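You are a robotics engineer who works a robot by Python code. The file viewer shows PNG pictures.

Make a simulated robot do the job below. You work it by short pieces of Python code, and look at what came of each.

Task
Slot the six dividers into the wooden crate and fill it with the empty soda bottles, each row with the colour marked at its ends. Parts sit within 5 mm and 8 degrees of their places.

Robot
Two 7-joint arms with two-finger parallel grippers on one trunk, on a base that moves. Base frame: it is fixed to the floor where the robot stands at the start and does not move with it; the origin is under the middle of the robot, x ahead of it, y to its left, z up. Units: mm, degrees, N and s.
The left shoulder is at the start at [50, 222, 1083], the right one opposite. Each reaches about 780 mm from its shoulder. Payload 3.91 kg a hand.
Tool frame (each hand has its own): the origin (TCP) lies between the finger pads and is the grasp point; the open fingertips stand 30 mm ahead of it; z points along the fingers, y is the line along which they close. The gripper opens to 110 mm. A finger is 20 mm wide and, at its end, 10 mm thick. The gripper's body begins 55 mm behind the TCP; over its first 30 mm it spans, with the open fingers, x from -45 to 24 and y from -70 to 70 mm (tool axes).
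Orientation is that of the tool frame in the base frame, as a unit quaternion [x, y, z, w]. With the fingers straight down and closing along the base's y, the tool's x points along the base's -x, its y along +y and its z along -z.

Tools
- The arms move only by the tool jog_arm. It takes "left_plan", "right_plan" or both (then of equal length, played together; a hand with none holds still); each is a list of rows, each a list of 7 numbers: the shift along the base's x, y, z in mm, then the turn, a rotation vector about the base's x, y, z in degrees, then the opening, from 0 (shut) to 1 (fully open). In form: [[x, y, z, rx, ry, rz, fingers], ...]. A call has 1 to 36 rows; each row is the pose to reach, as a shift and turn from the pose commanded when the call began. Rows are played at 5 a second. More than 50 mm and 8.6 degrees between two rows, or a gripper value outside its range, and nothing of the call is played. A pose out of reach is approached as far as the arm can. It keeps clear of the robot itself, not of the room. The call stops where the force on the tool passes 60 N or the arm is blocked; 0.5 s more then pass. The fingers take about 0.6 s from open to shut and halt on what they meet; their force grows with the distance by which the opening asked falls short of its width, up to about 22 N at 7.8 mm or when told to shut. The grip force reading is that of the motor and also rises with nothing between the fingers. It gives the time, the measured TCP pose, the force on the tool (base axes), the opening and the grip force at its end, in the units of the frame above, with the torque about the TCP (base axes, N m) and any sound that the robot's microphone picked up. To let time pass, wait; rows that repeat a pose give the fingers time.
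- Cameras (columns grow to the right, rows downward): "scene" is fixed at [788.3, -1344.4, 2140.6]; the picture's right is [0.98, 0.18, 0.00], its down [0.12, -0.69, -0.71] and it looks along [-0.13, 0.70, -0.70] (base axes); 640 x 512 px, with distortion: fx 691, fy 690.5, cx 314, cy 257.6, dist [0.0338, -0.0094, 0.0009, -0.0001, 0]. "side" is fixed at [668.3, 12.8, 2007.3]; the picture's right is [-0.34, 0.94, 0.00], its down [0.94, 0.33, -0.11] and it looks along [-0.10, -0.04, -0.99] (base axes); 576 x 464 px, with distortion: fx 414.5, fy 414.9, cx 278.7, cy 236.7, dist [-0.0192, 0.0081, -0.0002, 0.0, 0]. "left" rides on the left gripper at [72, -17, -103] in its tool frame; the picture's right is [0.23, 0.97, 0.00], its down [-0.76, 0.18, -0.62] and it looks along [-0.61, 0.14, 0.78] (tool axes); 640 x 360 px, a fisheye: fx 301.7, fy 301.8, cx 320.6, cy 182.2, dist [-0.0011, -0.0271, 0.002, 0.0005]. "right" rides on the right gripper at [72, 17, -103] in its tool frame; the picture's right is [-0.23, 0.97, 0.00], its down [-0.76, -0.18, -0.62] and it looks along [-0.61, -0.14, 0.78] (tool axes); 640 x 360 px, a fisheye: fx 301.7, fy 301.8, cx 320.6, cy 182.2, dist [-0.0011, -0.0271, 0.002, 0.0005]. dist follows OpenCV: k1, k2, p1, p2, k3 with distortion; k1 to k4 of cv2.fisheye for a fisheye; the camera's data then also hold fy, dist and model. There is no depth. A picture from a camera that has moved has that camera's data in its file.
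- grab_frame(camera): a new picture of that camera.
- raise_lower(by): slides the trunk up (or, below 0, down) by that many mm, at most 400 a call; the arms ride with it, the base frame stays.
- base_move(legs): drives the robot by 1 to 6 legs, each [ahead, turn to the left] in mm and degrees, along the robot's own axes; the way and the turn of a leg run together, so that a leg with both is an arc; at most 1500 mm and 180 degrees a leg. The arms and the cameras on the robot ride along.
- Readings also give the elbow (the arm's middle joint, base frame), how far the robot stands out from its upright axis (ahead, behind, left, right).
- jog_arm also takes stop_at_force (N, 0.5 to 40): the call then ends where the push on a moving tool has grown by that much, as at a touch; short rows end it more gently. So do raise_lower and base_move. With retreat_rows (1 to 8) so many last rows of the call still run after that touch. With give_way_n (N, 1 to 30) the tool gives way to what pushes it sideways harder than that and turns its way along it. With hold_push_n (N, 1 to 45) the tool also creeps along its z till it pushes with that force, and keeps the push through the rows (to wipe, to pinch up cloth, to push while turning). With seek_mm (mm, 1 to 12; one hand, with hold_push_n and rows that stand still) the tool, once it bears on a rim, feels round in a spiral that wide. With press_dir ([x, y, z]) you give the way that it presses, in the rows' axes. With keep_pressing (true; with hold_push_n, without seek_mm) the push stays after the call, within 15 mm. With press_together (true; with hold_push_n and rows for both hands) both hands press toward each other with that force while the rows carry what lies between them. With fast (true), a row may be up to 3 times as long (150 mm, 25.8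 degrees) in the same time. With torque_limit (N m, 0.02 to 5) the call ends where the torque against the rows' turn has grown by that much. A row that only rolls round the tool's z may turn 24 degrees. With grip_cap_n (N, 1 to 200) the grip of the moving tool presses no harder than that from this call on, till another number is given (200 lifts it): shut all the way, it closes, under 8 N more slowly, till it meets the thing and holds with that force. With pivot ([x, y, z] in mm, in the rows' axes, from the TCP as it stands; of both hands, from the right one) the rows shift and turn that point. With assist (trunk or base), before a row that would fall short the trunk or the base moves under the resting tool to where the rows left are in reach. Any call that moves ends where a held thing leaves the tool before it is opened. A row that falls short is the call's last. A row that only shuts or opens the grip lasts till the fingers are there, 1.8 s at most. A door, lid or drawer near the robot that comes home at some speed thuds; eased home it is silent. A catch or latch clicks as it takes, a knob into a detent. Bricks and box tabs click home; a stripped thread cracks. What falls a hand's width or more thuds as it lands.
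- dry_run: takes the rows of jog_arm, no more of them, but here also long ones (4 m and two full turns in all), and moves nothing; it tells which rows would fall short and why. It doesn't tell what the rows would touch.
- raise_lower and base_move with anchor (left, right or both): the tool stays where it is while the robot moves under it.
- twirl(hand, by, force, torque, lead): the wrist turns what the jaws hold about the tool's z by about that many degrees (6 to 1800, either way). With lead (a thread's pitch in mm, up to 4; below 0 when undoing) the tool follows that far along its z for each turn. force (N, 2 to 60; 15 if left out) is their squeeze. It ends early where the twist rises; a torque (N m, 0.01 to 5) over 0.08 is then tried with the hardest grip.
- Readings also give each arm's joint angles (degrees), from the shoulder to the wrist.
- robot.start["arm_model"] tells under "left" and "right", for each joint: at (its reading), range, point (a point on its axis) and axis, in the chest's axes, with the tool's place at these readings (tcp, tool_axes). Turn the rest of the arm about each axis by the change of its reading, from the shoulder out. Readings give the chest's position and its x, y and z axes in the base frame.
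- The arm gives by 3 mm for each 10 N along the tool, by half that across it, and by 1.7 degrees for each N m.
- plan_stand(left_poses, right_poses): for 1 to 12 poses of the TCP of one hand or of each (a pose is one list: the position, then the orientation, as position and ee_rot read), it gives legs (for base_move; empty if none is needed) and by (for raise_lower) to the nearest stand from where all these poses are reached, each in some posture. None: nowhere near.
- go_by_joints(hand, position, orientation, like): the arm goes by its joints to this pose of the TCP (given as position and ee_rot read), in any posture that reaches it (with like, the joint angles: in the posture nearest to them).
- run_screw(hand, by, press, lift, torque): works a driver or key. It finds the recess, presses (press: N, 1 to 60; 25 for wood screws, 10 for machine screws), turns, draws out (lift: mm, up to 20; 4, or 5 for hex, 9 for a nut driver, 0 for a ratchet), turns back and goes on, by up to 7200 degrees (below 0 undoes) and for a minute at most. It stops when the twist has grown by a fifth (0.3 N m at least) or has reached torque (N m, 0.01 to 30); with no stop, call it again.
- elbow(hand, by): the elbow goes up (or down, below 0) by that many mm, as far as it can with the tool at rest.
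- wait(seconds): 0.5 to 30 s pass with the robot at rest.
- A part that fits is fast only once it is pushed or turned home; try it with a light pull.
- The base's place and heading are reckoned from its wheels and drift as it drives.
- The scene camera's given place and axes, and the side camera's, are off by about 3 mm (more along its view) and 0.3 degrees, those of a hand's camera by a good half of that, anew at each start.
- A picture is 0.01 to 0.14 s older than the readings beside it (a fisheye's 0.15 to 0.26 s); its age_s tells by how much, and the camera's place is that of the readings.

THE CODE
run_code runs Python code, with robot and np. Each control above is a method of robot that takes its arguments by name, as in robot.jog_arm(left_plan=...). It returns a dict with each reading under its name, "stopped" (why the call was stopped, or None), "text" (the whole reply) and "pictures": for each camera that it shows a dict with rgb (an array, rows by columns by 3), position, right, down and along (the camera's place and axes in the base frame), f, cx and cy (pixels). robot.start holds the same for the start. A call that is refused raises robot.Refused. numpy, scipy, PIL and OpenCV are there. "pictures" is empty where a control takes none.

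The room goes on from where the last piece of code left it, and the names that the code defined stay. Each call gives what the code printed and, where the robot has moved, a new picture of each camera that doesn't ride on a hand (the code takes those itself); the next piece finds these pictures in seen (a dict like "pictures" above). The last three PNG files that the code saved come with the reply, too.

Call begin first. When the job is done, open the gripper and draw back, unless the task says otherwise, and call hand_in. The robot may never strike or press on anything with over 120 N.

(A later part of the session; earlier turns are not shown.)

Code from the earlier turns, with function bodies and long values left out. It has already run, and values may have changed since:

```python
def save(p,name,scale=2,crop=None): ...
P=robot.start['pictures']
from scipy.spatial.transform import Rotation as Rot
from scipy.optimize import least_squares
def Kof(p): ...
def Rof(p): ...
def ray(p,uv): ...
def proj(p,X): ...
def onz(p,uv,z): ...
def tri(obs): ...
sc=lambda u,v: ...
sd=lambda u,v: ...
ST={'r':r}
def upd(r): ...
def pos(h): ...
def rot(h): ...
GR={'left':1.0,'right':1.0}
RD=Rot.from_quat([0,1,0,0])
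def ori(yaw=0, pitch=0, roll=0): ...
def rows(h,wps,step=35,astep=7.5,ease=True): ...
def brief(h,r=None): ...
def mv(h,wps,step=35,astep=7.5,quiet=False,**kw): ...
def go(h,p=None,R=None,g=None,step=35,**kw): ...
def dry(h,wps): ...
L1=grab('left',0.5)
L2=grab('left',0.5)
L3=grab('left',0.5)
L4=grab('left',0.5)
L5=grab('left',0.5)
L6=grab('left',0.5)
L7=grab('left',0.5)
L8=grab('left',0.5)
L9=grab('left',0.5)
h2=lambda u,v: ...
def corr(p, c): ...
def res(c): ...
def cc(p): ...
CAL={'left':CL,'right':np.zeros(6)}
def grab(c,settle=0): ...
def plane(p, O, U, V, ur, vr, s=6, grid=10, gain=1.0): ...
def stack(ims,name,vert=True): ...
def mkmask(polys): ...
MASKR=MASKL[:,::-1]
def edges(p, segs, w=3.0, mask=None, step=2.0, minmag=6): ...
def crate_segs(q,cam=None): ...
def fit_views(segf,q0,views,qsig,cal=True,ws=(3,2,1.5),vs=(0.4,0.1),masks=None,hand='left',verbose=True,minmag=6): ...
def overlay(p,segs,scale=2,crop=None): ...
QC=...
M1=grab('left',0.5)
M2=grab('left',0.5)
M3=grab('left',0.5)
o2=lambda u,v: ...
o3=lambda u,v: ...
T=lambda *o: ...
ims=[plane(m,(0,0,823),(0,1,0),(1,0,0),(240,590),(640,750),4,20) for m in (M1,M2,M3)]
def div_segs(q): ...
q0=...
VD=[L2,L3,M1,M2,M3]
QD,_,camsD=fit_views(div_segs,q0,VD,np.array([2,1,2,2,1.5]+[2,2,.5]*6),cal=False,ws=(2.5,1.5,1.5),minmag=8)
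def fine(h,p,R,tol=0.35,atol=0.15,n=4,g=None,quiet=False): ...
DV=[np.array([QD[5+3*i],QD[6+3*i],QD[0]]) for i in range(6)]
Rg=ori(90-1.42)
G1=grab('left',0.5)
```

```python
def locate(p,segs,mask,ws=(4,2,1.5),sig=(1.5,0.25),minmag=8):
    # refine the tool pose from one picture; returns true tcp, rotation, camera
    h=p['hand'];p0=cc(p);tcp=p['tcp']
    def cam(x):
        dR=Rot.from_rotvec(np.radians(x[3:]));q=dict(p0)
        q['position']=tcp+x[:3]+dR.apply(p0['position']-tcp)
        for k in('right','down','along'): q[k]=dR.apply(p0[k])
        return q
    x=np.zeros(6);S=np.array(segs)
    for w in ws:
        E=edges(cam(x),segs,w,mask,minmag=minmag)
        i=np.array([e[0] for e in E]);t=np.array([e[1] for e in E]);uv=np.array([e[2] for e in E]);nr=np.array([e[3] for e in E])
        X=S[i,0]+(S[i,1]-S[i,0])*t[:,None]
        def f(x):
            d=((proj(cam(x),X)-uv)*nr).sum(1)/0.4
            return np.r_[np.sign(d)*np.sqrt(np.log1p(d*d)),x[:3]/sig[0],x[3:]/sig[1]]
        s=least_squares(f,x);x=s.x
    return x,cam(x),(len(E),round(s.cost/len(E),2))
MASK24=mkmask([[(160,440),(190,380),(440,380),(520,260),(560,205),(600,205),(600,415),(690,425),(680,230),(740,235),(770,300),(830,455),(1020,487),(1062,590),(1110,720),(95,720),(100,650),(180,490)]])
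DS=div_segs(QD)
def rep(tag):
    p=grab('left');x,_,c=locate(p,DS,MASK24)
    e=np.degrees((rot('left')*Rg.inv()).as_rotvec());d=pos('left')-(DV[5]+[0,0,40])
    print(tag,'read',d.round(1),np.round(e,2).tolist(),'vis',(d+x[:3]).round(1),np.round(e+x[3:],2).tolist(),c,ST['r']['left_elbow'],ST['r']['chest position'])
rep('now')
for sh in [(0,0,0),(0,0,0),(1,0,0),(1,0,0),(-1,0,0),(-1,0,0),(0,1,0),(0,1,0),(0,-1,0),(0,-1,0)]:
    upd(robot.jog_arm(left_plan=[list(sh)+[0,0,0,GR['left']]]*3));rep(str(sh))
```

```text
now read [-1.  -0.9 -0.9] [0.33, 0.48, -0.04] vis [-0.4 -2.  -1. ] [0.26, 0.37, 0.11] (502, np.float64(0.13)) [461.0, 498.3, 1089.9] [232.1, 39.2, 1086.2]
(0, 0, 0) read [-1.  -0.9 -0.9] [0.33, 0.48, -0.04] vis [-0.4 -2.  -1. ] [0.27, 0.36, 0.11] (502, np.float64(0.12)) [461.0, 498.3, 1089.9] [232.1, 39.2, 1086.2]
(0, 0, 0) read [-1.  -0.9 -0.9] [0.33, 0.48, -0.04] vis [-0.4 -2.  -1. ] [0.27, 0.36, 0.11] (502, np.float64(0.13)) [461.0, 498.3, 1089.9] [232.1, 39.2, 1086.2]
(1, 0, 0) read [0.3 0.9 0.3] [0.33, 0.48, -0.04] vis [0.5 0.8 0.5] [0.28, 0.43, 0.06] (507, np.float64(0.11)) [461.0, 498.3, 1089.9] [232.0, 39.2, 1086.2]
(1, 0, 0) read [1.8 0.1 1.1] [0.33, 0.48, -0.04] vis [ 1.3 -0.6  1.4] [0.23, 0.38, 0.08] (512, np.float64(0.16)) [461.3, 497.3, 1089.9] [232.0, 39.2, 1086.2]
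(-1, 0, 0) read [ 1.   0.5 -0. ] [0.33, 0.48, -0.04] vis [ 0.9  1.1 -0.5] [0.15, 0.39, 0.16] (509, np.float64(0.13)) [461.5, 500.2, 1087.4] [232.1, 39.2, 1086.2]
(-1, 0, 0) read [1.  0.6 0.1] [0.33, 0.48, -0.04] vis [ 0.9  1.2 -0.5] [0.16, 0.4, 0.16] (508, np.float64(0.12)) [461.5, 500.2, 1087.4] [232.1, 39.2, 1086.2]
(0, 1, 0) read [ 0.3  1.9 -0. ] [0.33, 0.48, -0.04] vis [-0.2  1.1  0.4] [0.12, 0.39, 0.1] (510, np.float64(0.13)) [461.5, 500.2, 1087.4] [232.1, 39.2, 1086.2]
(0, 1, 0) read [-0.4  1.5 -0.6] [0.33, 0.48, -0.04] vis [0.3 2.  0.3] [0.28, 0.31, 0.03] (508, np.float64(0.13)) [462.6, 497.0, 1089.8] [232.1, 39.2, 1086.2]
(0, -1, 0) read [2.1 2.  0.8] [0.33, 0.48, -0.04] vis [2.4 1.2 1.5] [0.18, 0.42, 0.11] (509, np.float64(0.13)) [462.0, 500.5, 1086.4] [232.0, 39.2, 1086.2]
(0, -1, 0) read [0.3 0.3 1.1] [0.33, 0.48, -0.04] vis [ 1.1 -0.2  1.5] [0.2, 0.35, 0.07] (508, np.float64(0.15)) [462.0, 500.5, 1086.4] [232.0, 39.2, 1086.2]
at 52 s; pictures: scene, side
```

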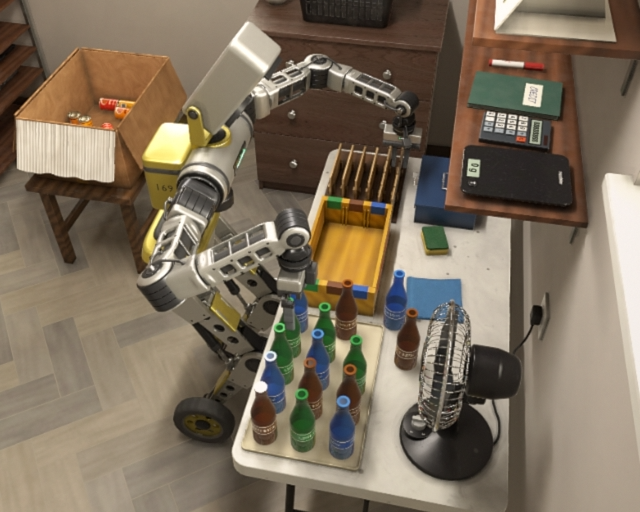

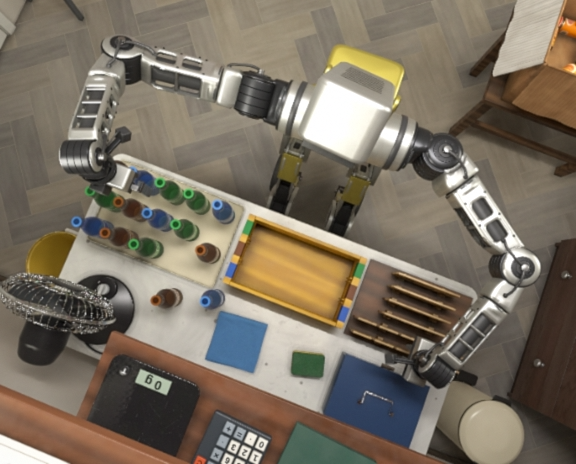

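```python
MOUNT={}
for h,sg in(('left',1),('right',-1)):
    MOUNT[h]=None
# estimate nominal mount from many pictures
al=[L1,L2,L3,L4,L5,L6,L7,L8,L9,M1,M2,M3,G1]
offs=np.array([p['R'].inv().apply(p['position']-p['tcp']) for p in al]);print(offs.mean(0),offs.std(0).round(2).tolist())
Rs=Rot.concatenate([p['R'].inv()*Rot.from_matrix(Rof(p).T) for p in al]);Rm=Rs.mean();print(np.array2string(Rm.as_matrix().T,precision=4),np.degrees((Rs*Rm.inv()).as_rotvec()).std(0).round(3).tolist())
print(np.array2string(Rof(P['left']),precision=4))
MOUNT['left']=(np.array([72,-17,-103.]),Rm)
def tool_from_cam(p,h='left'):
    o,Rm=MOUNT[h];R=Rot.from_matrix(Rof(p).T)*Rm.inv();return p['position']-R.apply(o),R
cum=np.zeros(3)
def rep(tag):
    p=grab('left');t,R=tool_from_cam(p);p['tcp']=t;p['R']=R
    x,_,c=locate(p,DS,MASK24,sig=(1.5,0.15))
    e=np.degrees((R*Rg.inv()).as_rotvec());d=t-(DV[5]+[0,0,40])
    print(cum,'read',(pos('left')-(DV[5]+[0,0,40])-cum).round(1),'cam',(d-cum).round(1),np.round(e,2).tolist(),'vis',(d+x[:3]-cum).round(1),np.round(e+x[3:],2).tolist())
rep('now')
for sh in [(1,0,0),(1,0,0),(-1,0,0),(-1,0,0),(0,1,0),(0,1,0),(0,-1,0),(0,-1,0),(0,0,10),(0,0,-10)]:
    upd(robot.jog_arm(left_plan=[list(sh)+[0,0,0,GR['left']]]*3));cum+=sh;rep(str(sh))
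```

```text
[  72.6  -17.  -103.1] [1.12, 0.56, 0.94]
[[ 0.2274  0.9738  0.0007]
 [-0.7618  0.1784 -0.6228]
 [-0.6066  0.1411  0.7824]] [0.062, 0.058, 0.06]
[[-0.2276  0.9738 -0.001 ]
 [ 0.7601  0.1783  0.6249]
 [ 0.6087  0.1414 -0.7807]]
[0. 0. 0.] read [0.3 0.3 1.1] cam [ 0.5  0.4 -0.2] [0.31, 0.56, -0.03] vis [ 1.4 -0.1  0.3] [0.2, 0.42, 0.06]
[1. 0. 0.] read [ 0.9 -0.2  0.8] cam [ 1.2 -0.   0.1] [0.27, 0.53, 0.01] vis [1.2 0.1 0.2] [0.22, 0.46, 0.07]
[2. 0. 0.] read [ 0.9 -0.4  1.2] cam [0.3 0.5 0. ] [0.25, 0.53, -0.01] vis [1.3 0.3 1.1] [0.16, 0.45, 0.12]
[1. 0. 0.] read [0.6 0.6 1.8] cam [0.1 1.8 1.1] [0.34, 0.54, -0.03] vis [0.6 0.6 1.2] [0.18, 0.43, 0.08]
[0. 0. 0.] read [-1.  -0.8 -0.3] cam [-0.2 -0.1 -0.9] [0.34, 0.51, 0.04] vis [ 0.8 -0.5  0.3] [0.21, 0.42, 0.06]
[0. 1. 0.] read [0.2 0.3 0.4] cam [ 1.7  1.  -0.8] [0.25, 0.66, -0.04] vis [1.3 0.4 0.1] [0.16, 0.44, 0.13]
[0. 2. 0.] read [ 0.2 -0.6  0.5] cam [ 1.7  0.2 -0.8] [0.27, 0.65, -0.03] vis [ 1.  -0.7  0.1] [0.17, 0.44, 0.09]
[0. 1. 0.] read [0.2 0.4 0.5] cam [ 1.7  1.2 -0.8] [0.26, 0.65, -0.03] vis [1.  0.3 0.2] [0.17, 0.43, 0.09]
[0. 0. 0.] read [1.  0.4 1.2] cam [0.4 0.3 1.5] [0.29, 0.44, 0.03] vis [0.2 0.1 1.4] [0.19, 0.38, 0.08]
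[ 0.  0. 10.] read [0.2 1.2 1.4] cam [1.5 0.6 0. ] [0.36, 0.65, 0.02] vis [1.2 0.4 0.7] [0.19, 0.42, 0.07]
[0. 0. 0.] read [1.  0.2 1.3] cam [1.2 1.  1.4] [0.35, 0.55, 0.08] vis [1.4 0.2 1. ] [0.16, 0.47, 0.1]
at 59 s; pictures: scene, side
```

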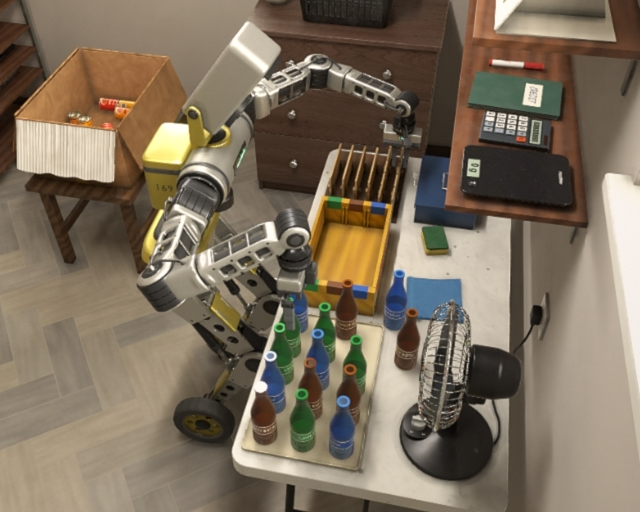

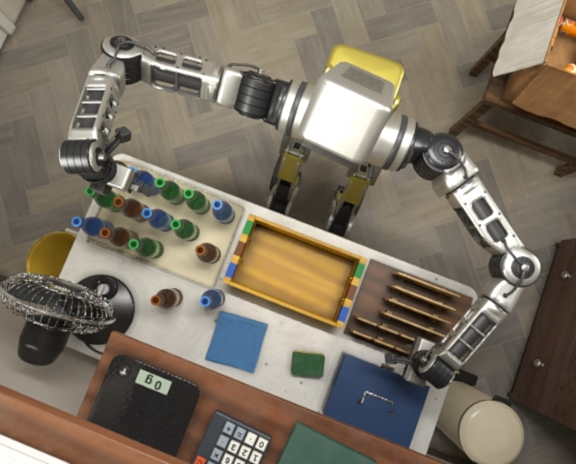

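```python
EST={'left':(DV[5]+[1.2,0.3,40.9],Rot.from_rotvec(np.radians([0.18,0.44,0.08]))*Rg),'right':(pos('right'),rot('right'))}
def rows(h,wps,step=35,astep=7.5):
    p0,R0=EST[h];p=p0.copy();R=R0;out=[]
    for w in wps:
        p1=np.array(w[0],float) if w[0] is not None else p
        R1=w[1] if len(w)>1 and w[1] is not None else R
        g=w[2] if len(w)>2 and w[2] is not None else (out[-1][6] if out else GR[h])
        st=w[3] if len(w)>3 else step
        dv=(R1*R.inv()).as_rotvec()
        n=int(max(1,np.ceil(np.linalg.norm(p1-p)/st),np.ceil(np.degrees(np.linalg.norm(dv))/astep)))
        for i in range(1,n+1):
            t=i/n
            Ri=Rot.from_rotvec(dv*t)*R
            out.append([float(v) for v in list(p+(p1-p)*t-p0)+list(np.degrees((Ri*R0.inv()).as_rotvec()))+[g]])
        p=p1;R=R1
    return out
def mv(h,wps,step=35,astep=7.5,quiet=False,hold=0,**kw):
    pl=rows(h,wps,step,astep);pl+= [pl[-1]]*hold
    r=upd(robot.jog_arm(**{h+'_plan':pl},**kw))
    GR[h]=pl[-1][6];p0,R0=EST[h]
    p1=p0+pl[-1][:3];R1=Rot.from_rotvec(np.radians(pl[-1][3:6]))*R0
    dev=pos(h)-p1;da=np.degrees((rot(h)*R1.inv()).as_rotvec())
    if r['stopped'] or np.linalg.norm(dev)>6: EST[h]=(pos(h),rot(h) if np.linalg.norm(da)>1 else R1);print('EST reset, dev',dev,da)
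    else: EST[h]=(p1,R1)
    r['dev']=dev;r['da']=da
    if not quiet or r['stopped']: brief(h)
    return r
def brief(h,r=None):
    r=r or ST['r']
    e=(rot(h)*RD.inv()).as_euler('ZYX',degrees=True)
    print(h,'t',r['time_s'],'pos',pos(h),'est',EST[h][0],'ypr',e.round(1),'F',r[h+'_contact_force'],'T',r[h+'_ft_torque'],'gap',r[h+'_finger_gap'],r[h+'_grasp_force'],'elb',np.round(r[h+'_elbow']),'chz',r['chest position'][2],'STOP' if r['stopped'] else '',r['stopped'] or '')
    known=['time_s','left_','right_','trunk travel','robot x','stands out','chest','left joints allow','right joints allow']
    for l in r['text'].split('\n'):
        if not any(l.startswith(k) for k in known): print('   >>',l)
def grab(c,settle=0):
    if settle: upd(robot.wait(seconds=settle))
    r=robot.grab_frame(camera=c); p=r['pictures'][c]
    if c in('left','right'):
        p['hand']=c;p['tcp'],p['R']=tool_from_cam(p,c);p['read']=(pos(c),rot(c));p['est']=EST[c]
    return p
Mi=np.diag([1,-1,1.]);
Rr=Rot.from_matrix(np.array([[-0.2274,0.9738,0],[-0.7618,-0.1784,-0.6228],[-0.6066,-0.1411,0.7824]]).T)
MOUNT['right']=(np.array([72,17,-103.]),Rr)
def vis(h,segs,mask,set_=True,settle=0.5,**kw):
    p=grab(h,settle);x,cam,c=locate(p,segs,mask,sig=kw.pop('sig',(1.2,0.12)),**kw)
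    t=p['tcp']+x[:3];R=Rot.from_rotvec(np.radians(x[3:]))*p['R']
    print('vis',t.round(2).tolist(),'vs est',(t-EST[h][0]).round(2).tolist(),np.degrees((R*EST[h][1].inv()).as_rotvec()).round(2).tolist(),'vs cam',x.round(2).tolist(),c)
    if set_: EST[h]=(t,R)
    return cam
go('left',DV[5]+[0,0,40],Rg)
vis('left',DS,MASK24)
go('left',DV[5]+[0,0,-8],Rg,step=12,stop_at_force=4)
c1=vis('left',DS,MASK24)
stack([overlay(c1,DS,3,(120,0,560,250))],'a.png')
```

```text
left t 59.5 pos [735.3 416.3 865.6] est [734.7 417.4 864.9] ypr [88.5 -0.4  0.1] F [0.4, -0.1, 0.0] T [0.01, -0.01, 0.0] gap 23.7 0.1 elb [ 462.  500. 1089.] chz 1086.2  
vis [734.99, 416.11, 865.06] vs est [0.3, -1.31, 0.13] [0.31, -0.05, 0.07] vs cam [0.58, -0.63, -0.51, -0.11, -0.16, 0.01] (493, np.float64(0.13))
left t 62.4 pos [735.1 420.4 816.2] est [734.7 417.4 816.9] ypr [88.5  0.1 -0.1] F [0.3, -0.6, 1.1] T [0.05, -0.01, -0.01] gap 23.7 0.1 elb [ 459.  498. 1069.] chz 1086.2  
vis [734.78, 418.78, 817.15] vs est [0.08, 1.36, 0.23] [-0.23, -0.19, 0.11] vs cam [0.51, -0.77, 0.55, -0.08, -0.14, 0.18] (396, np.float64(0.22))
at 63 s; pictures: scene, side, a.png
```

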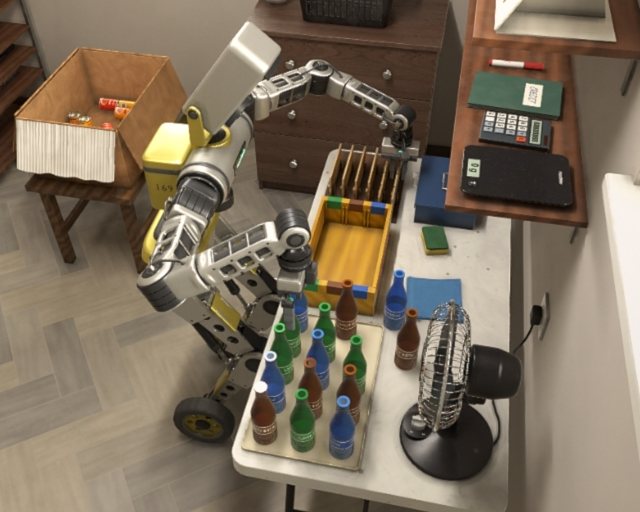

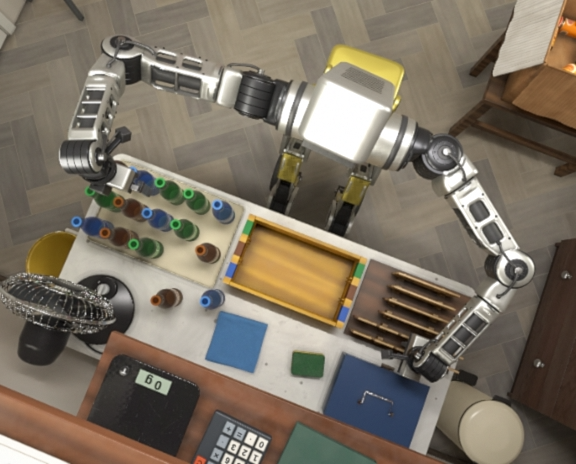

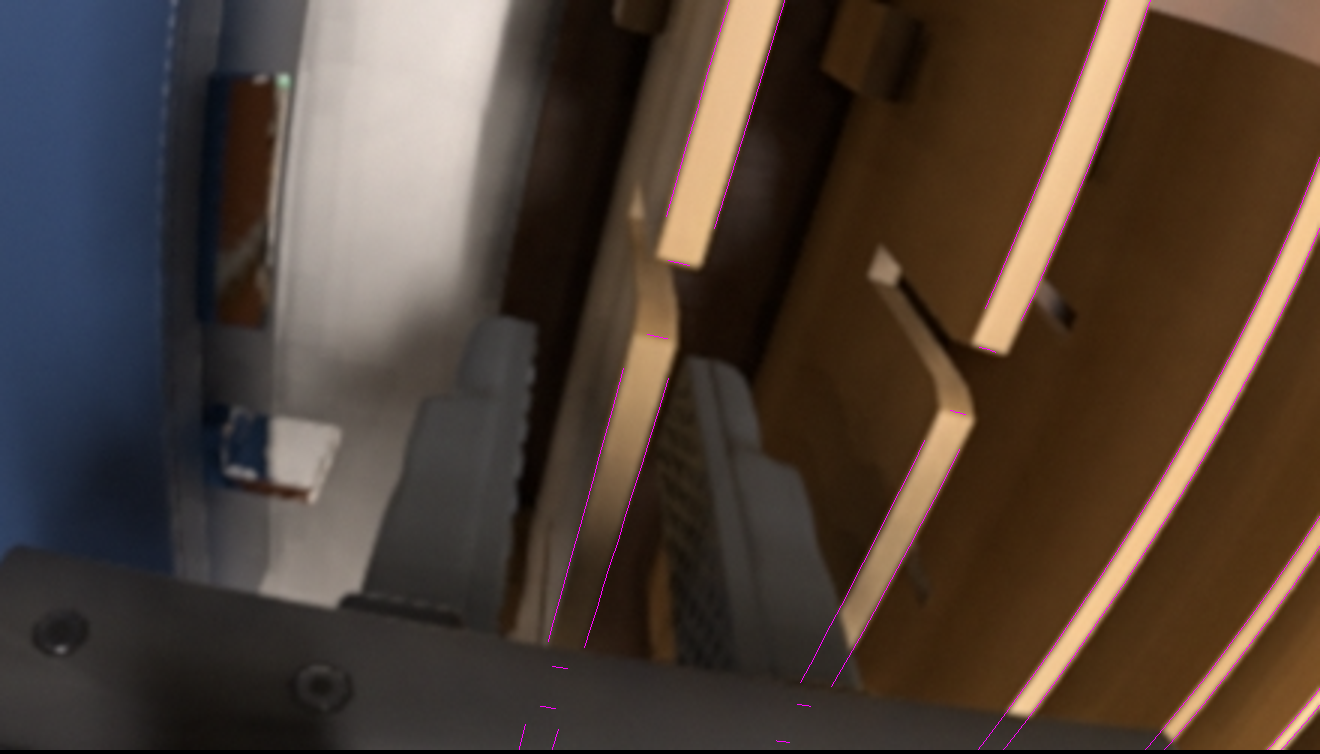

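```python
go('left',None,None,0.1,hold=1)
go('left',None,None,0.0,hold=3)
c1=vis('left',DS,MASK24,set_=False)
go('left',EST['left'][0]+[0,0,35],None,step=8,stop_at_force=10)
go('left',EST['left'][0]+[0,0,75],None,step=20)
H1=grab('left',0.5);brief('left')
stack([overlay(c1,DS,3,(120,0,560,250)),overlay(H1,[],3,(120,0,560,250))],'a.png')
```

```text
left t 63.6 pos [735.1 420.3 816.2] est [734.8 418.8 817.2] ypr [88.5  0.1 -0.1] F [-0.1, 0.5, 0.1] T [0.0, 0.0, -0.02] gap 11.2 0.2 elb [ 459.  498. 1069.] chz 1086.2  
left t 64.8 pos [735.1 420.3 816.2] est [734.8 418.8 817.2] ypr [88.5  0.1 -0.1] F [0.7, 0.7, -0.2] T [0.01, 0.0, -0.01] gap 4.3 21.8 elb [ 459.  498. 1069.] chz 1086.2  
vis [735.08, 418.61, 817.61] vs est [0.3, -0.18, 0.46] [0.05, -0.11, -0.1] vs cam [0.86, -0.95, 1.02, -0.03, -0.23, 0.09] (380, np.float64(0.22))
left t 67.1 pos [734.4 418.8 851.8] est [734.8 418.8 852.2] ypr [88.5  0.1 -0.1] F [-0.4, 0.1, -1.2] T [0.0, 0.0, -0.03] gap 4.3 21.9 elb [ 461.  500. 1081.] chz 1086.2  
left t 68.4 pos [733.3 417.8 927.6] est [734.8 418.8 927.2] ypr [88.5  0.1  0.1] F [0.6, 0.2, -1.4] T [-0.02, 0.01, -0.02] gap 4.3 21.7 elb [ 457.  503. 1108.] chz 1094.1  
left t 68.9 pos [733.6 417.8 927.3] est [734.8 418.8 927.2] ypr [88.5  0.1 -0.1] F [0.8, 0.7, -0.9] T [-0.01, 0.03, 0.01] gap 4.3 22.7 elb [ 458.  504. 1107.] chz 1094.1
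at 69 s; pictures: scene, side, a.png
```

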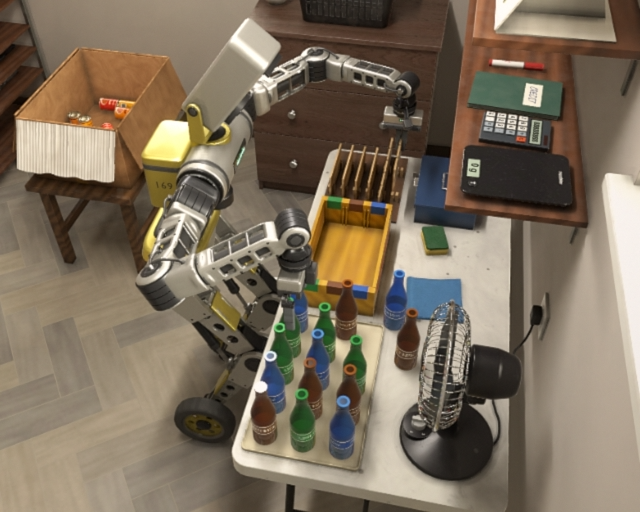

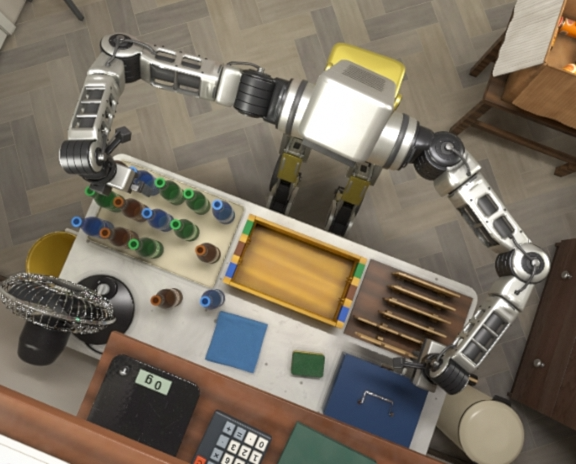

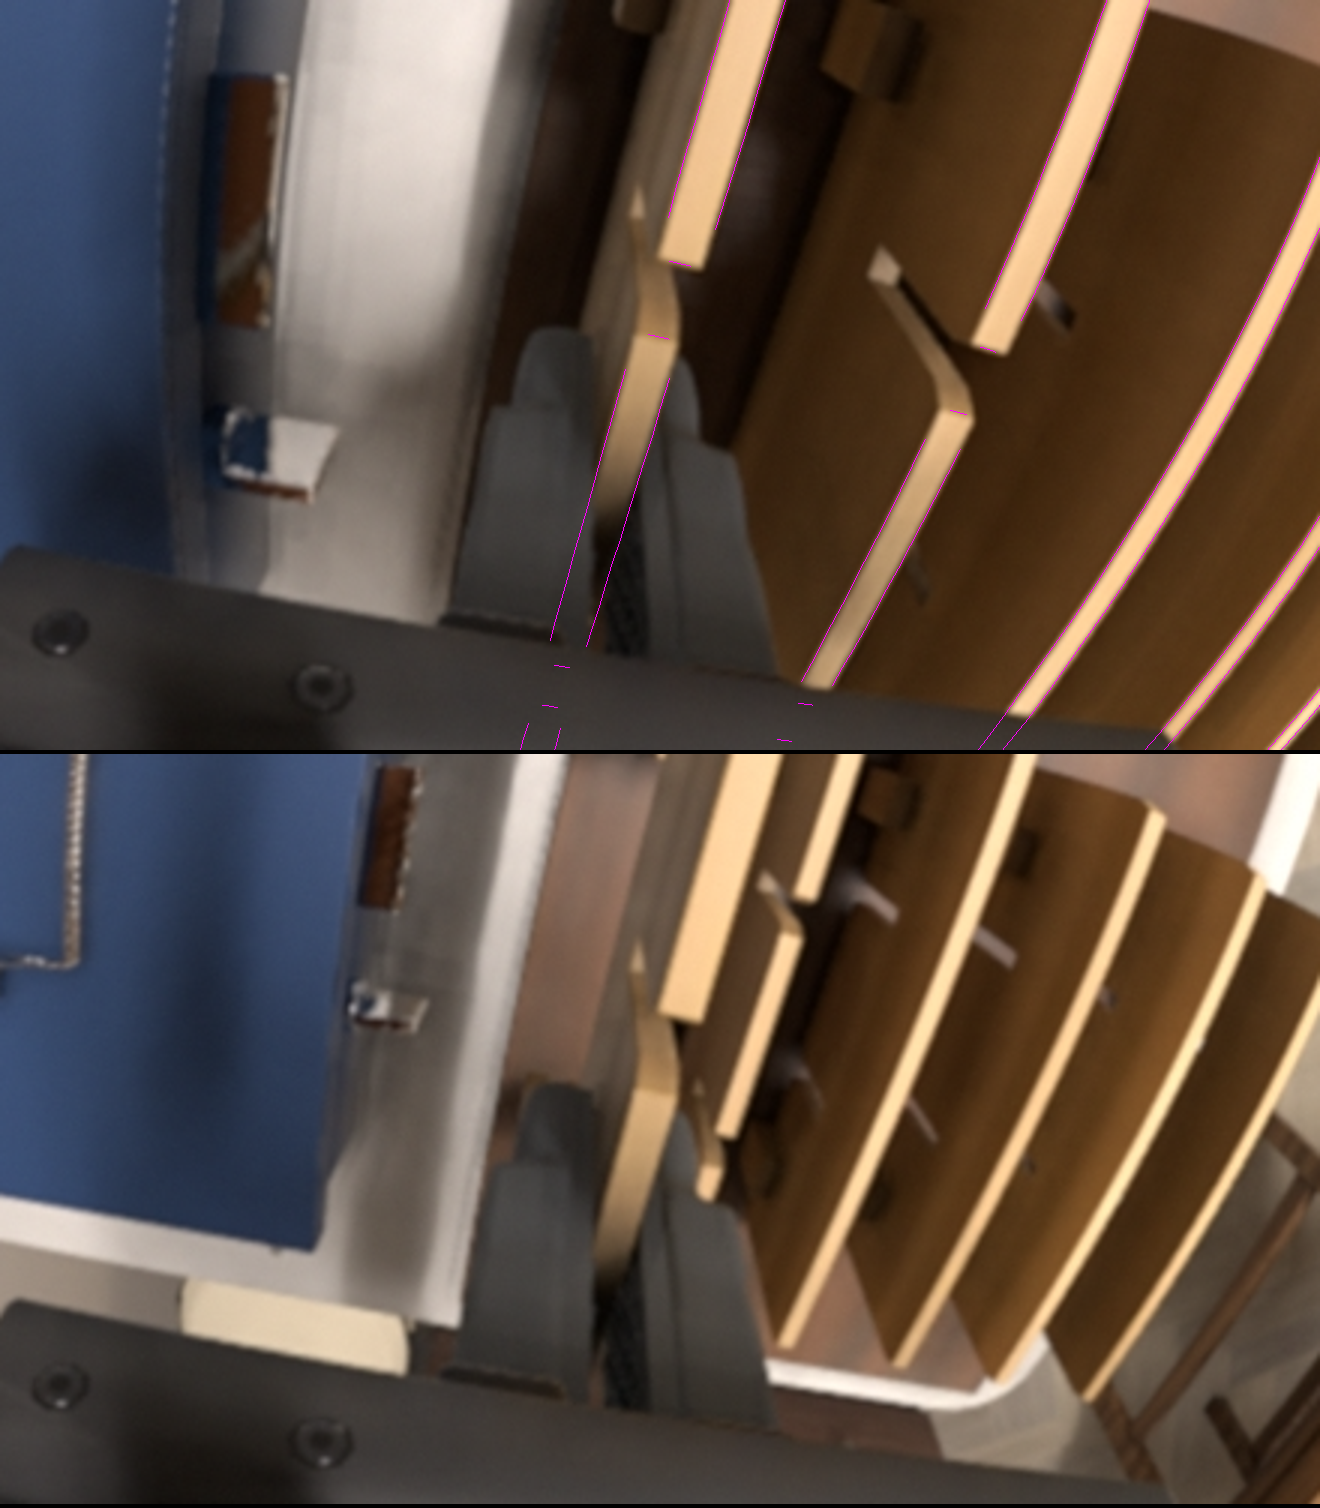

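```python
def crate_frame(q=None):
    q=QC if q is None else q
    Rz=Rot.from_euler('z',q[2],degrees=True);return np.array([q[0],q[1],0]),Rz
def CP(x,y,z):
    o,Rz=crate_frame();return o+Rz.apply([x,y,0])+[0,0,z]
def inhand(cam,i):
    # board frame (top centre, yaw) in the tool frame of the fitted camera
    t,R=tool_of(cam)
    Rb=Rot.from_euler('z',QD[7+3*i],degrees=True)
    return R.inv().apply(DV[i]-t),R.inv()*Rb
def tool_of(cam,h='left'):
    # undo the mount correction of a fitted camera
    o,Rm=MOUNT[h];c=CAL[h]
    R=Rot.from_matrix(Rof(cam).T)*Rm.inv()*Rot.from_rotvec(np.radians(c[3:])).inv()
    return cam['position']-R.apply(o+c[:3]),R
HB=inhand(c1,5);print(HB[0],(HB[1]*(ori(90).inv()).inv()).as_rotvec(degrees=True).round(2).tolist(),tool_of(c1)[0])
def tool_for(P_,yaw,HB):
    Rb=Rot.from_euler('z',yaw,degrees=True);R=Rb*HB[1].inv();return np.array(P_)-R.apply(HB[0]),R
tp,tR=tool_for(CP(32.5,0,935),QC[2],HB);print(tp,(tR*RD.inv()).as_euler('ZYX',degrees=True))
mv('left',[(tp+[30,200,10],tR),(tp+[0,0,10],tR)],step=25)
go('left',tp,tR,step=10)
H2=grab('left',0.5)
stack([overlay(H2,crate_segs(QC),2)],'a.png')
```

```text
[ 1.2  0.3 -7.3] [-0.3, -0.17, 0.04] [735.1 418.6 817.6]
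[658.   50.7 927.7] [88.6  0.2 -0.3]
left t 72.5 pos [655.4  51.8 937.8] est [658.   50.7 937.7] ypr [88.7  0.2 -0. ] F [0.5, 1.0, -0.8] T [-0.02, 0.03, 0.02] gap 4.3 22.0 elb [ 573.  330. 1126.] chz 1094.2  
left t 73.0 pos [655.1  50.8 927.4] est [658.   50.7 927.7] ypr [88.5  0.1 -0.1] F [-0.4, 1.2, -0.5] T [-0.02, -0.01, 0.0] gap 4.3 22.2 elb [ 571.  330. 1118.] chz 1094.2
at 74 s; pictures: scene, side, a.png
```

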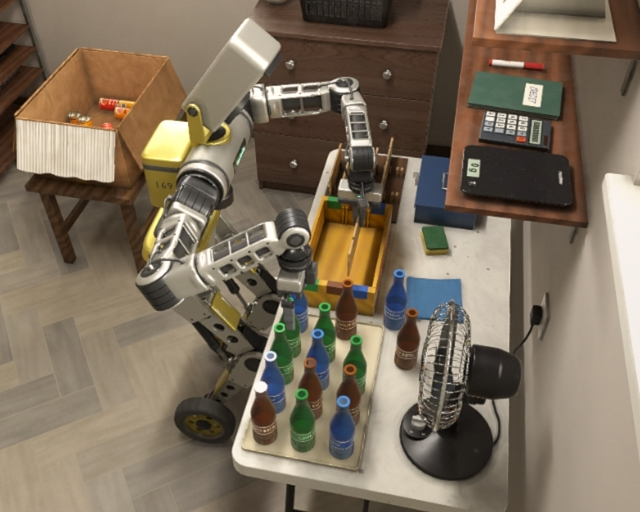

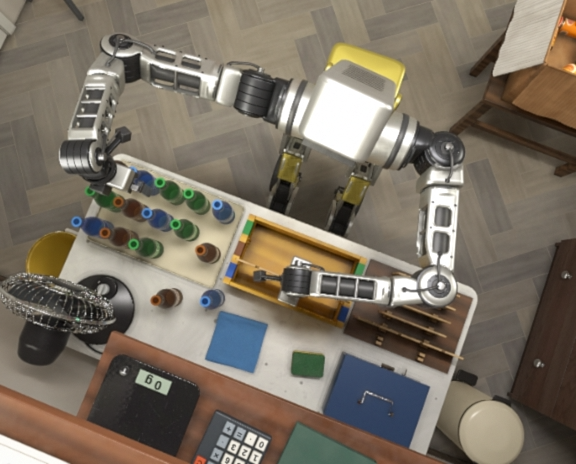

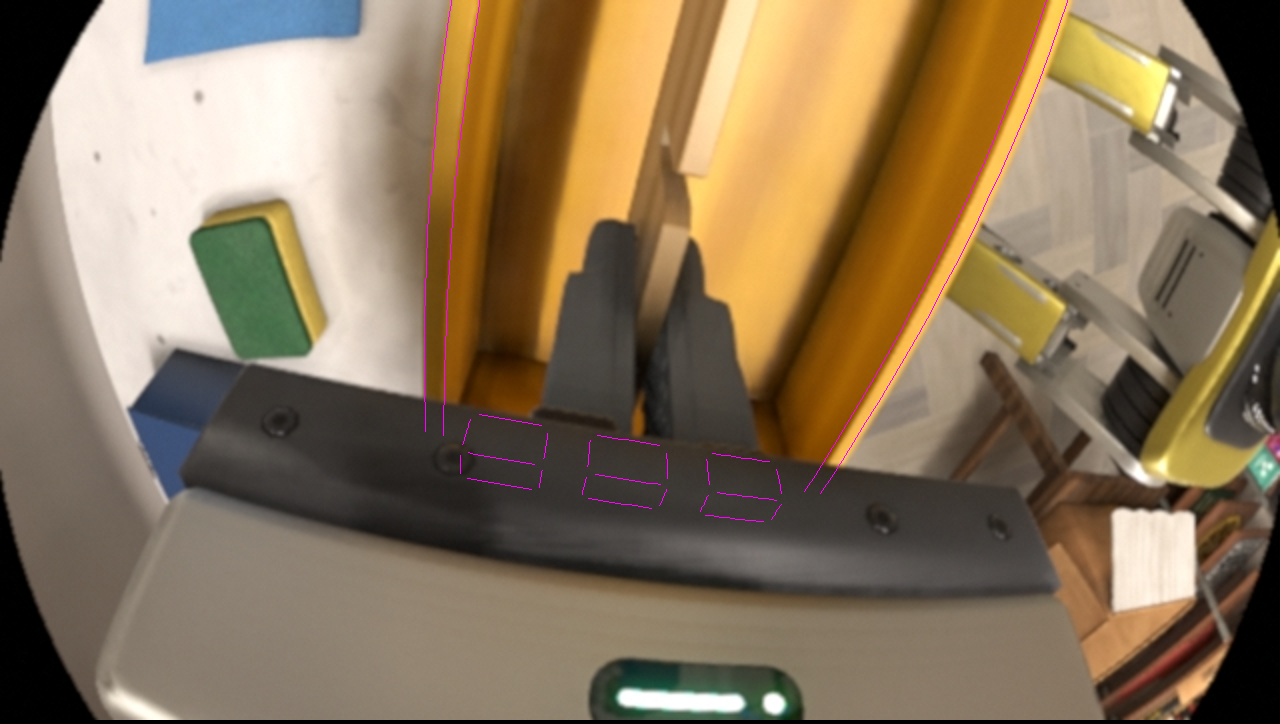

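```python
MASKH=mkmask([[(160,440),(190,380),(250,362),(530,405),(565,270),(590,220),(625,215),(675,0),(770,0),(720,180),(712,290),(735,305),(760,450),(1020,487),(1062,590),(1110,720),(95,720),(100,650),(180,490)]])
CS=crate_segs(QC)
def board_pose(cam,HB):
    t,R=tool_of(cam);o,Rz=crate_frame()
    Pb=t+R.apply(HB[0]);Rb=R*HB[1]
    return Rz.inv().apply(Pb-o),(Rz.inv()*Rb)
def align(x,y,ztop,yaw=0,segs=None,mask=None,step=6,hl=158,**kw):
    tp,tR=tool_for(CP(x,y,ztop),QC[2]+yaw,HB)
    r=go('left',tp,tR,step=step,quiet=True,**kw)
    cam=vis('left',segs or CS,MASKH if mask is None else mask)
    # y and z: blend with the plain reading
    t,R=EST['left'];t=t.copy();EST['left']=(t,R)
    Pb,Rb=board_pose(cam,HB)
    print('  board',Pb.round(2).tolist(),'ends',(Pb+Rb.apply([0,-hl,-80])).round(1),(Pb+Rb.apply([0,hl,-80])).round(1),'read-vis',(pos('left')-t).round(1),'F',ST['r']['left_contact_force'],ST['r']['left_ft_torque'])
    return cam
vis('left',CS,MASKH)
c=align(32.5,0,925)
c=align(32.5,0,917)
stack([overlay(c,CS,2)],'a.png')
```

```text
vis [655.69, 50.34, 926.85] vs est [-2.27, -0.31, -0.83] [-0.04, 0.21, -0.03] vs cam [-0.05, 0.0, -2.35, -0.14, -0.09, -0.01] (127, np.float64(0.11))
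vis [658.74, 50.94, 917.16] vs est [0.79, 0.28, -0.52] [0.03, 0.17, -0.11] vs cam [-0.17, 0.0, 0.3, -0.06, -0.09, -0.01] (124, np.float64(0.09))
  board [33.3, 0.3, 924.48] ends [  32.8 -157.7  844.4] [ 33.4 158.3 844.5] read-vis [-0.1  0.4  0.1] F [-0.9, -0.1, -0.9] [-0.01, -0.02, 0.0]
vis [657.56, 47.95, 909.55] vs est [-0.39, -2.71, -0.14] [0.07, -0.25, -0.09] vs cam [-0.73, 0.02, -1.03, -0.12, -0.05, 0.05] (119, np.float64(0.1))
  board [32.14, -2.73, 916.86] ends [  32.3 -160.6  836.6] [ 32.7 155.4 837.1] read-vis [0.1 2.1 0.1] F [-0.7, 0.8, -1.2] [0.0, 0.0, 0.02]
at 77 s; pictures: scene, side, a.png
```

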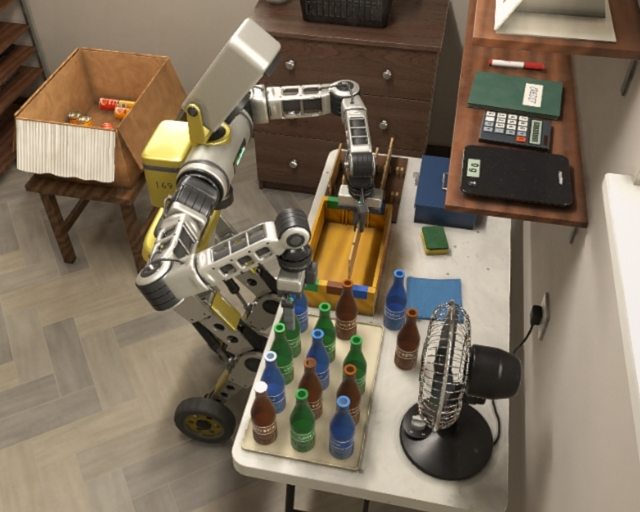

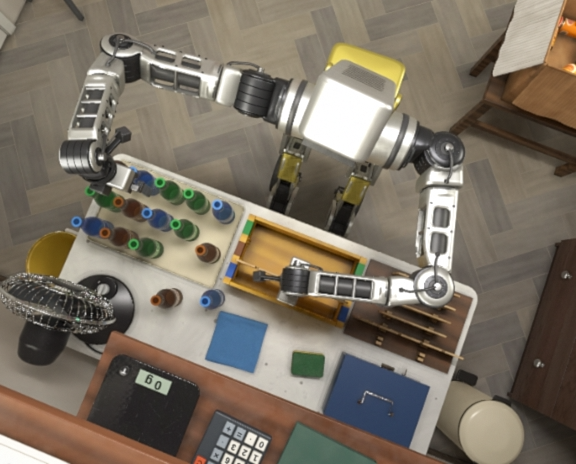

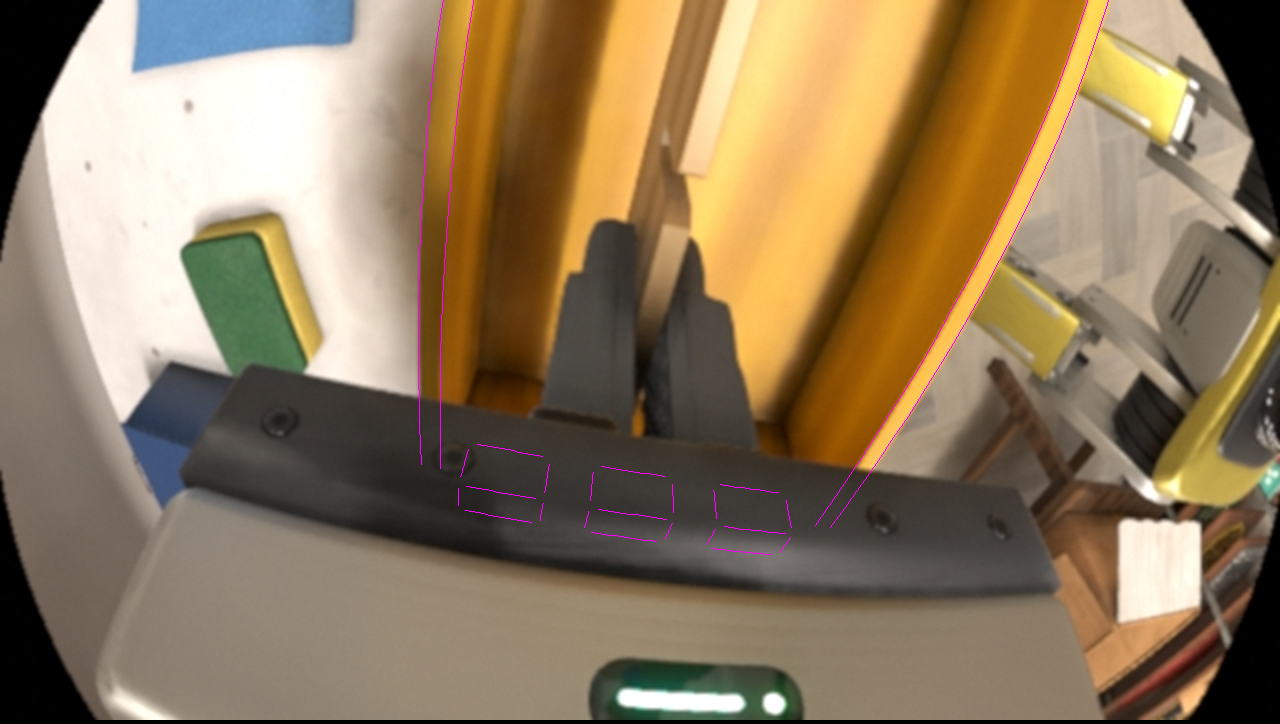

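```python
t,R=EST['left'];EST['left']=(np.array([t[0],50.0,t[2]]),R)
EST['right']=(pos('right'),rot('right'))
dry('right',[((640,-165,1040),ori(-30)),((640,-165,1000),ori(-30))])
mv('right',[((640,-165,1040),ori(-30)),((640,-165,1000),ori(-30))],step=30)
R1=grab('right',0.5)
stack([overlay(R1,CS,2)],'a.png')
```

```text
every row is in reach
right t 79.2 pos [ 641.5 -164.8  998.1] est [ 640. -165. 1000.] ypr [-29.9   0.2  -0.3] F [0.8, -0.1, -0.2] T [0.02, 0.03, -0.02] gap 110.1 0.1 elb [ 461. -387. 1223.] chz 1094.6
at 80 s; pictures: scene, side, a.png
```

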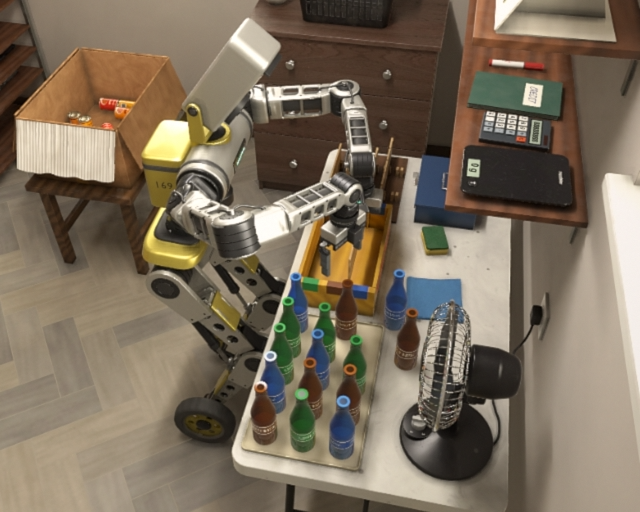

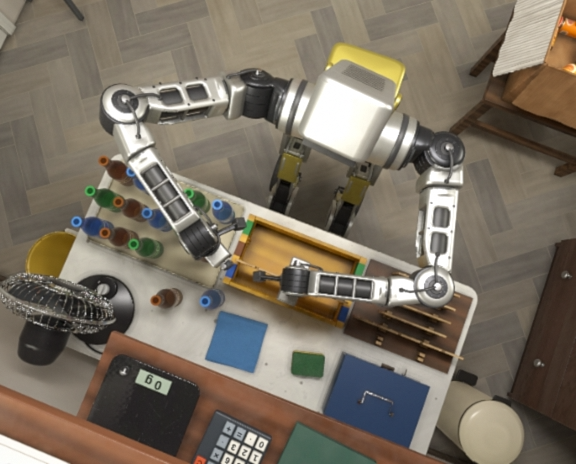

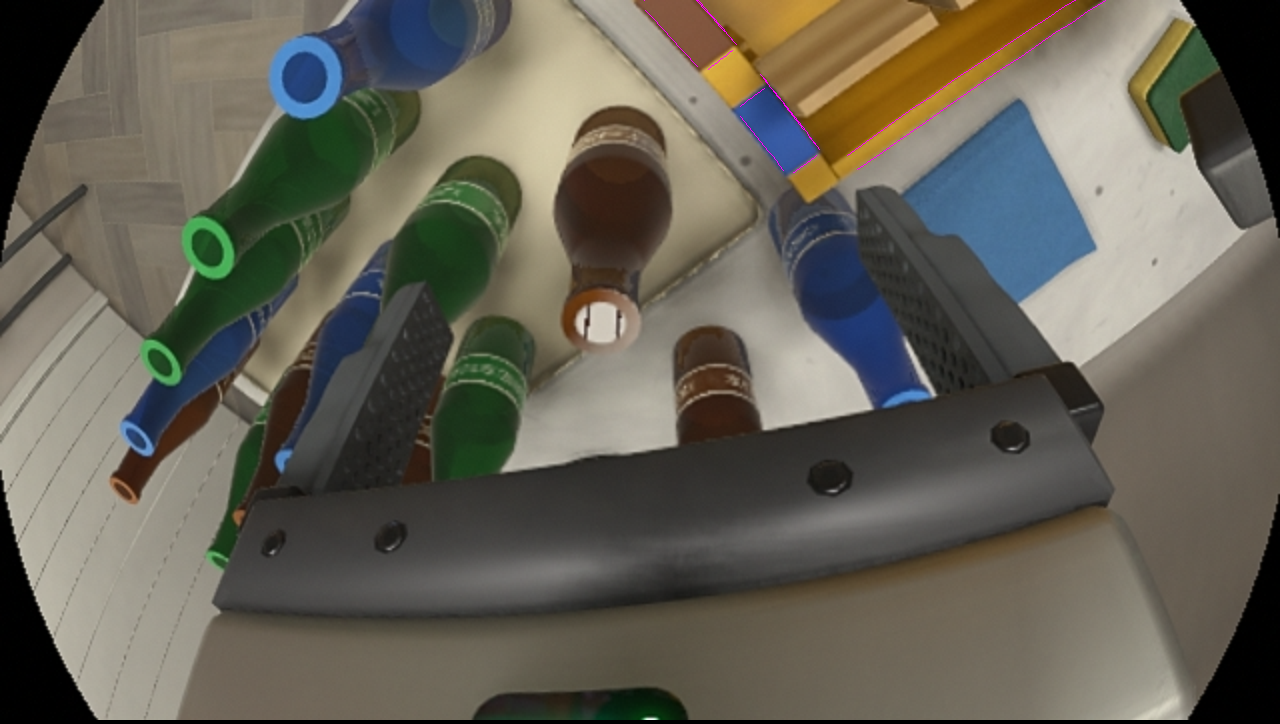

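```python
def rvis(p,segs=None,mask=None):
    x,cam,c=locate(p,segs or CS,MASKR if mask is None else mask,sig=(2,0.2));print('rcam',x.round(2).tolist(),c,'cam in crate',crate_frame()[1].inv().apply(cam['position']-crate_frame()[0]));return cam
def cplane(cam,axis,val,ur,vr,s=8,grid=10,gain=1):
    o,Rz=crate_frame();e1,e2,e3=Rz.as_matrix().T
    if axis=='x': return plane(cam,o+e1*val,e2,-e3,ur,(-vr[1],-vr[0]),s,grid,gain)
    if axis=='y': return plane(cam,o+e2*val,e1,-e3,ur,(-vr[1],-vr[0]),s,grid,gain)
    if axis=='z': return plane(cam,o+e3*val,e1,e2,ur,vr,s,grid,gain)
cr=rvis(R1)
stack([cplane(cr,'x',30,(-190,-90),(800,940),6),cplane(cr,'z',917,(0,70),(-190,-90),8)],'a.png',vert=False)
save(R1,'b.png',7,(330,0,490,110))
```

```text
rcam [1.94, 1.57, -3.86, -0.24, -0.11, -0.28] (161, np.float64(0.26)) cam in crate [ -32.1 -162.3 1097. ]
at 80 s; pictures: a.png, b.png
```

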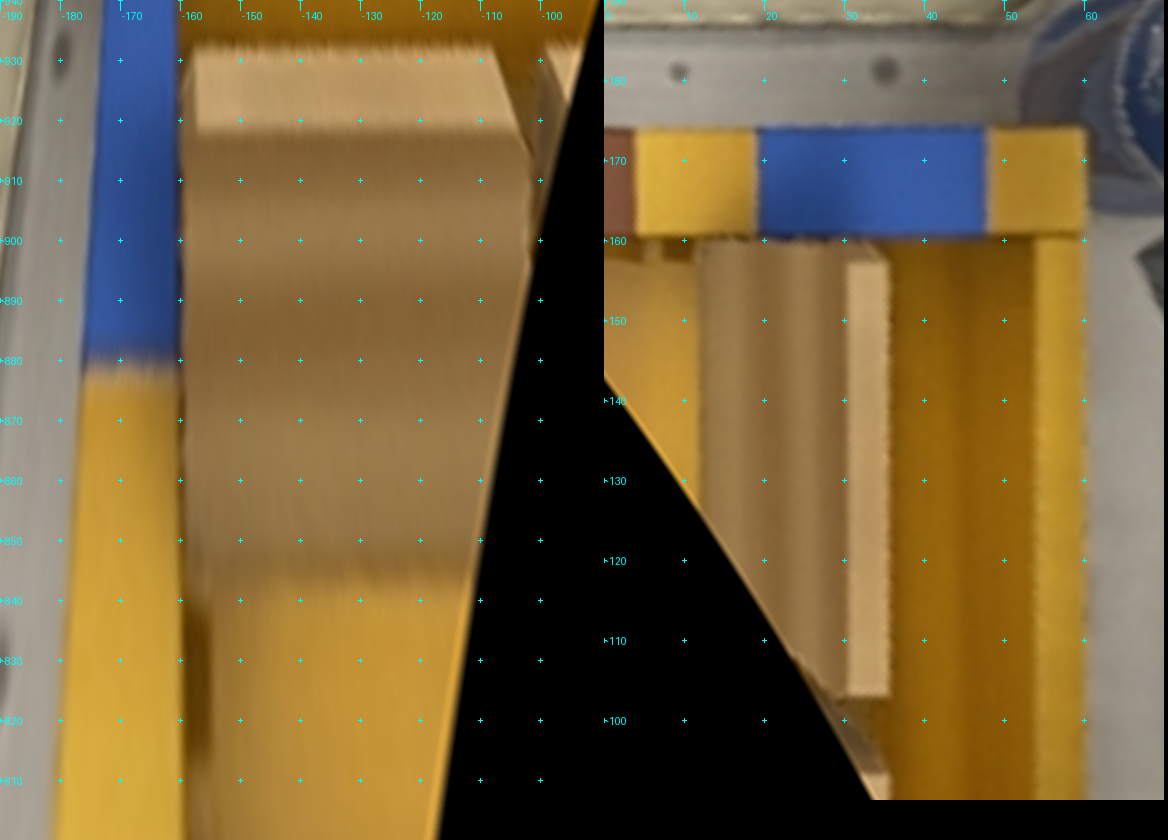

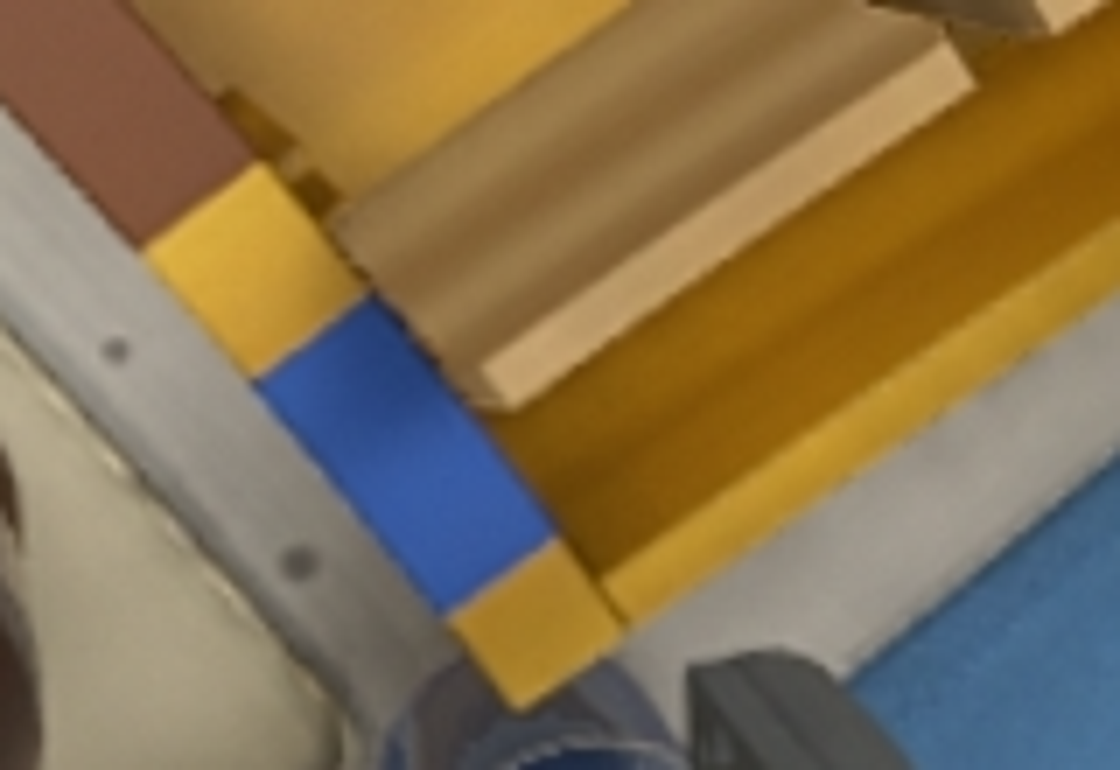

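```python
def align(x,y,ztop,yaw=0,segs=None,mask=None,step=6,hl=158,usey=False,**kw):
    tp,tR=tool_for(CP(x,y,ztop),QC[2]+yaw,HB)
    r=go('left',tp,tR,step=step,quiet=True,**kw)
    old=EST['left'][0].copy()
    cam=vis('left',segs or CS,MASKH if mask is None else mask)
    t,R=EST['left'];t=t.copy()
    if not usey: t[1]=0.6*old[1]+0.2*t[1]+0.2*pos('left')[1]
    EST['left']=(t,R);o,Rz=crate_frame()
    Pb=Rz.inv().apply(t+R.apply(HB[0])-o);Rb=Rz.inv()*R*HB[1]
    print('  board',Pb.round(2).tolist(),'ends',(Pb+Rb.apply([0,-hl,-75])).round(1),(Pb+Rb.apply([0,hl,-75])).round(1),'read-est',(pos('left')-t).round(1),'F',ST['r']['left_contact_force'],ST['r']['left_ft_torque'])
    return cam
c=align(32.5,0,896,stop_at_force=3)
R2=grab('right');cr=rvis(R2)
stack([cplane(cr,'x',30,(-190,-90),(790,920),6),cplane(cr,'z',896,(0,70),(-190,-90),8)],'a.png',vert=False)
save(R2,'b.png',7,(330,0,490,110))
```

```text
vis [658.55, 51.75, 889.23] vs est [0.6, 1.1, 0.55] [-0.0, -0.23, -0.05] vs cam [-1.36, 0.03, -0.19, -0.14, -0.05, -0.02] (95, np.float64(0.09))
  board [33.06, 0.3, 896.55] ends [  33.2 -157.7  821.5] [ 33.5 158.3 821.6] read-est [-0.5  0.1 -0.8] F [-0.1, 0.4, -1.2] [0.01, -0.01, 0.0]
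rcam [2.06, 1.76, -3.63, -0.27, -0.03, -0.3] (156, np.float64(0.19)) cam in crate [ -31.9 -162.2 1097.4]
at 81 s; pictures: scene, side, a.png, b.png
```

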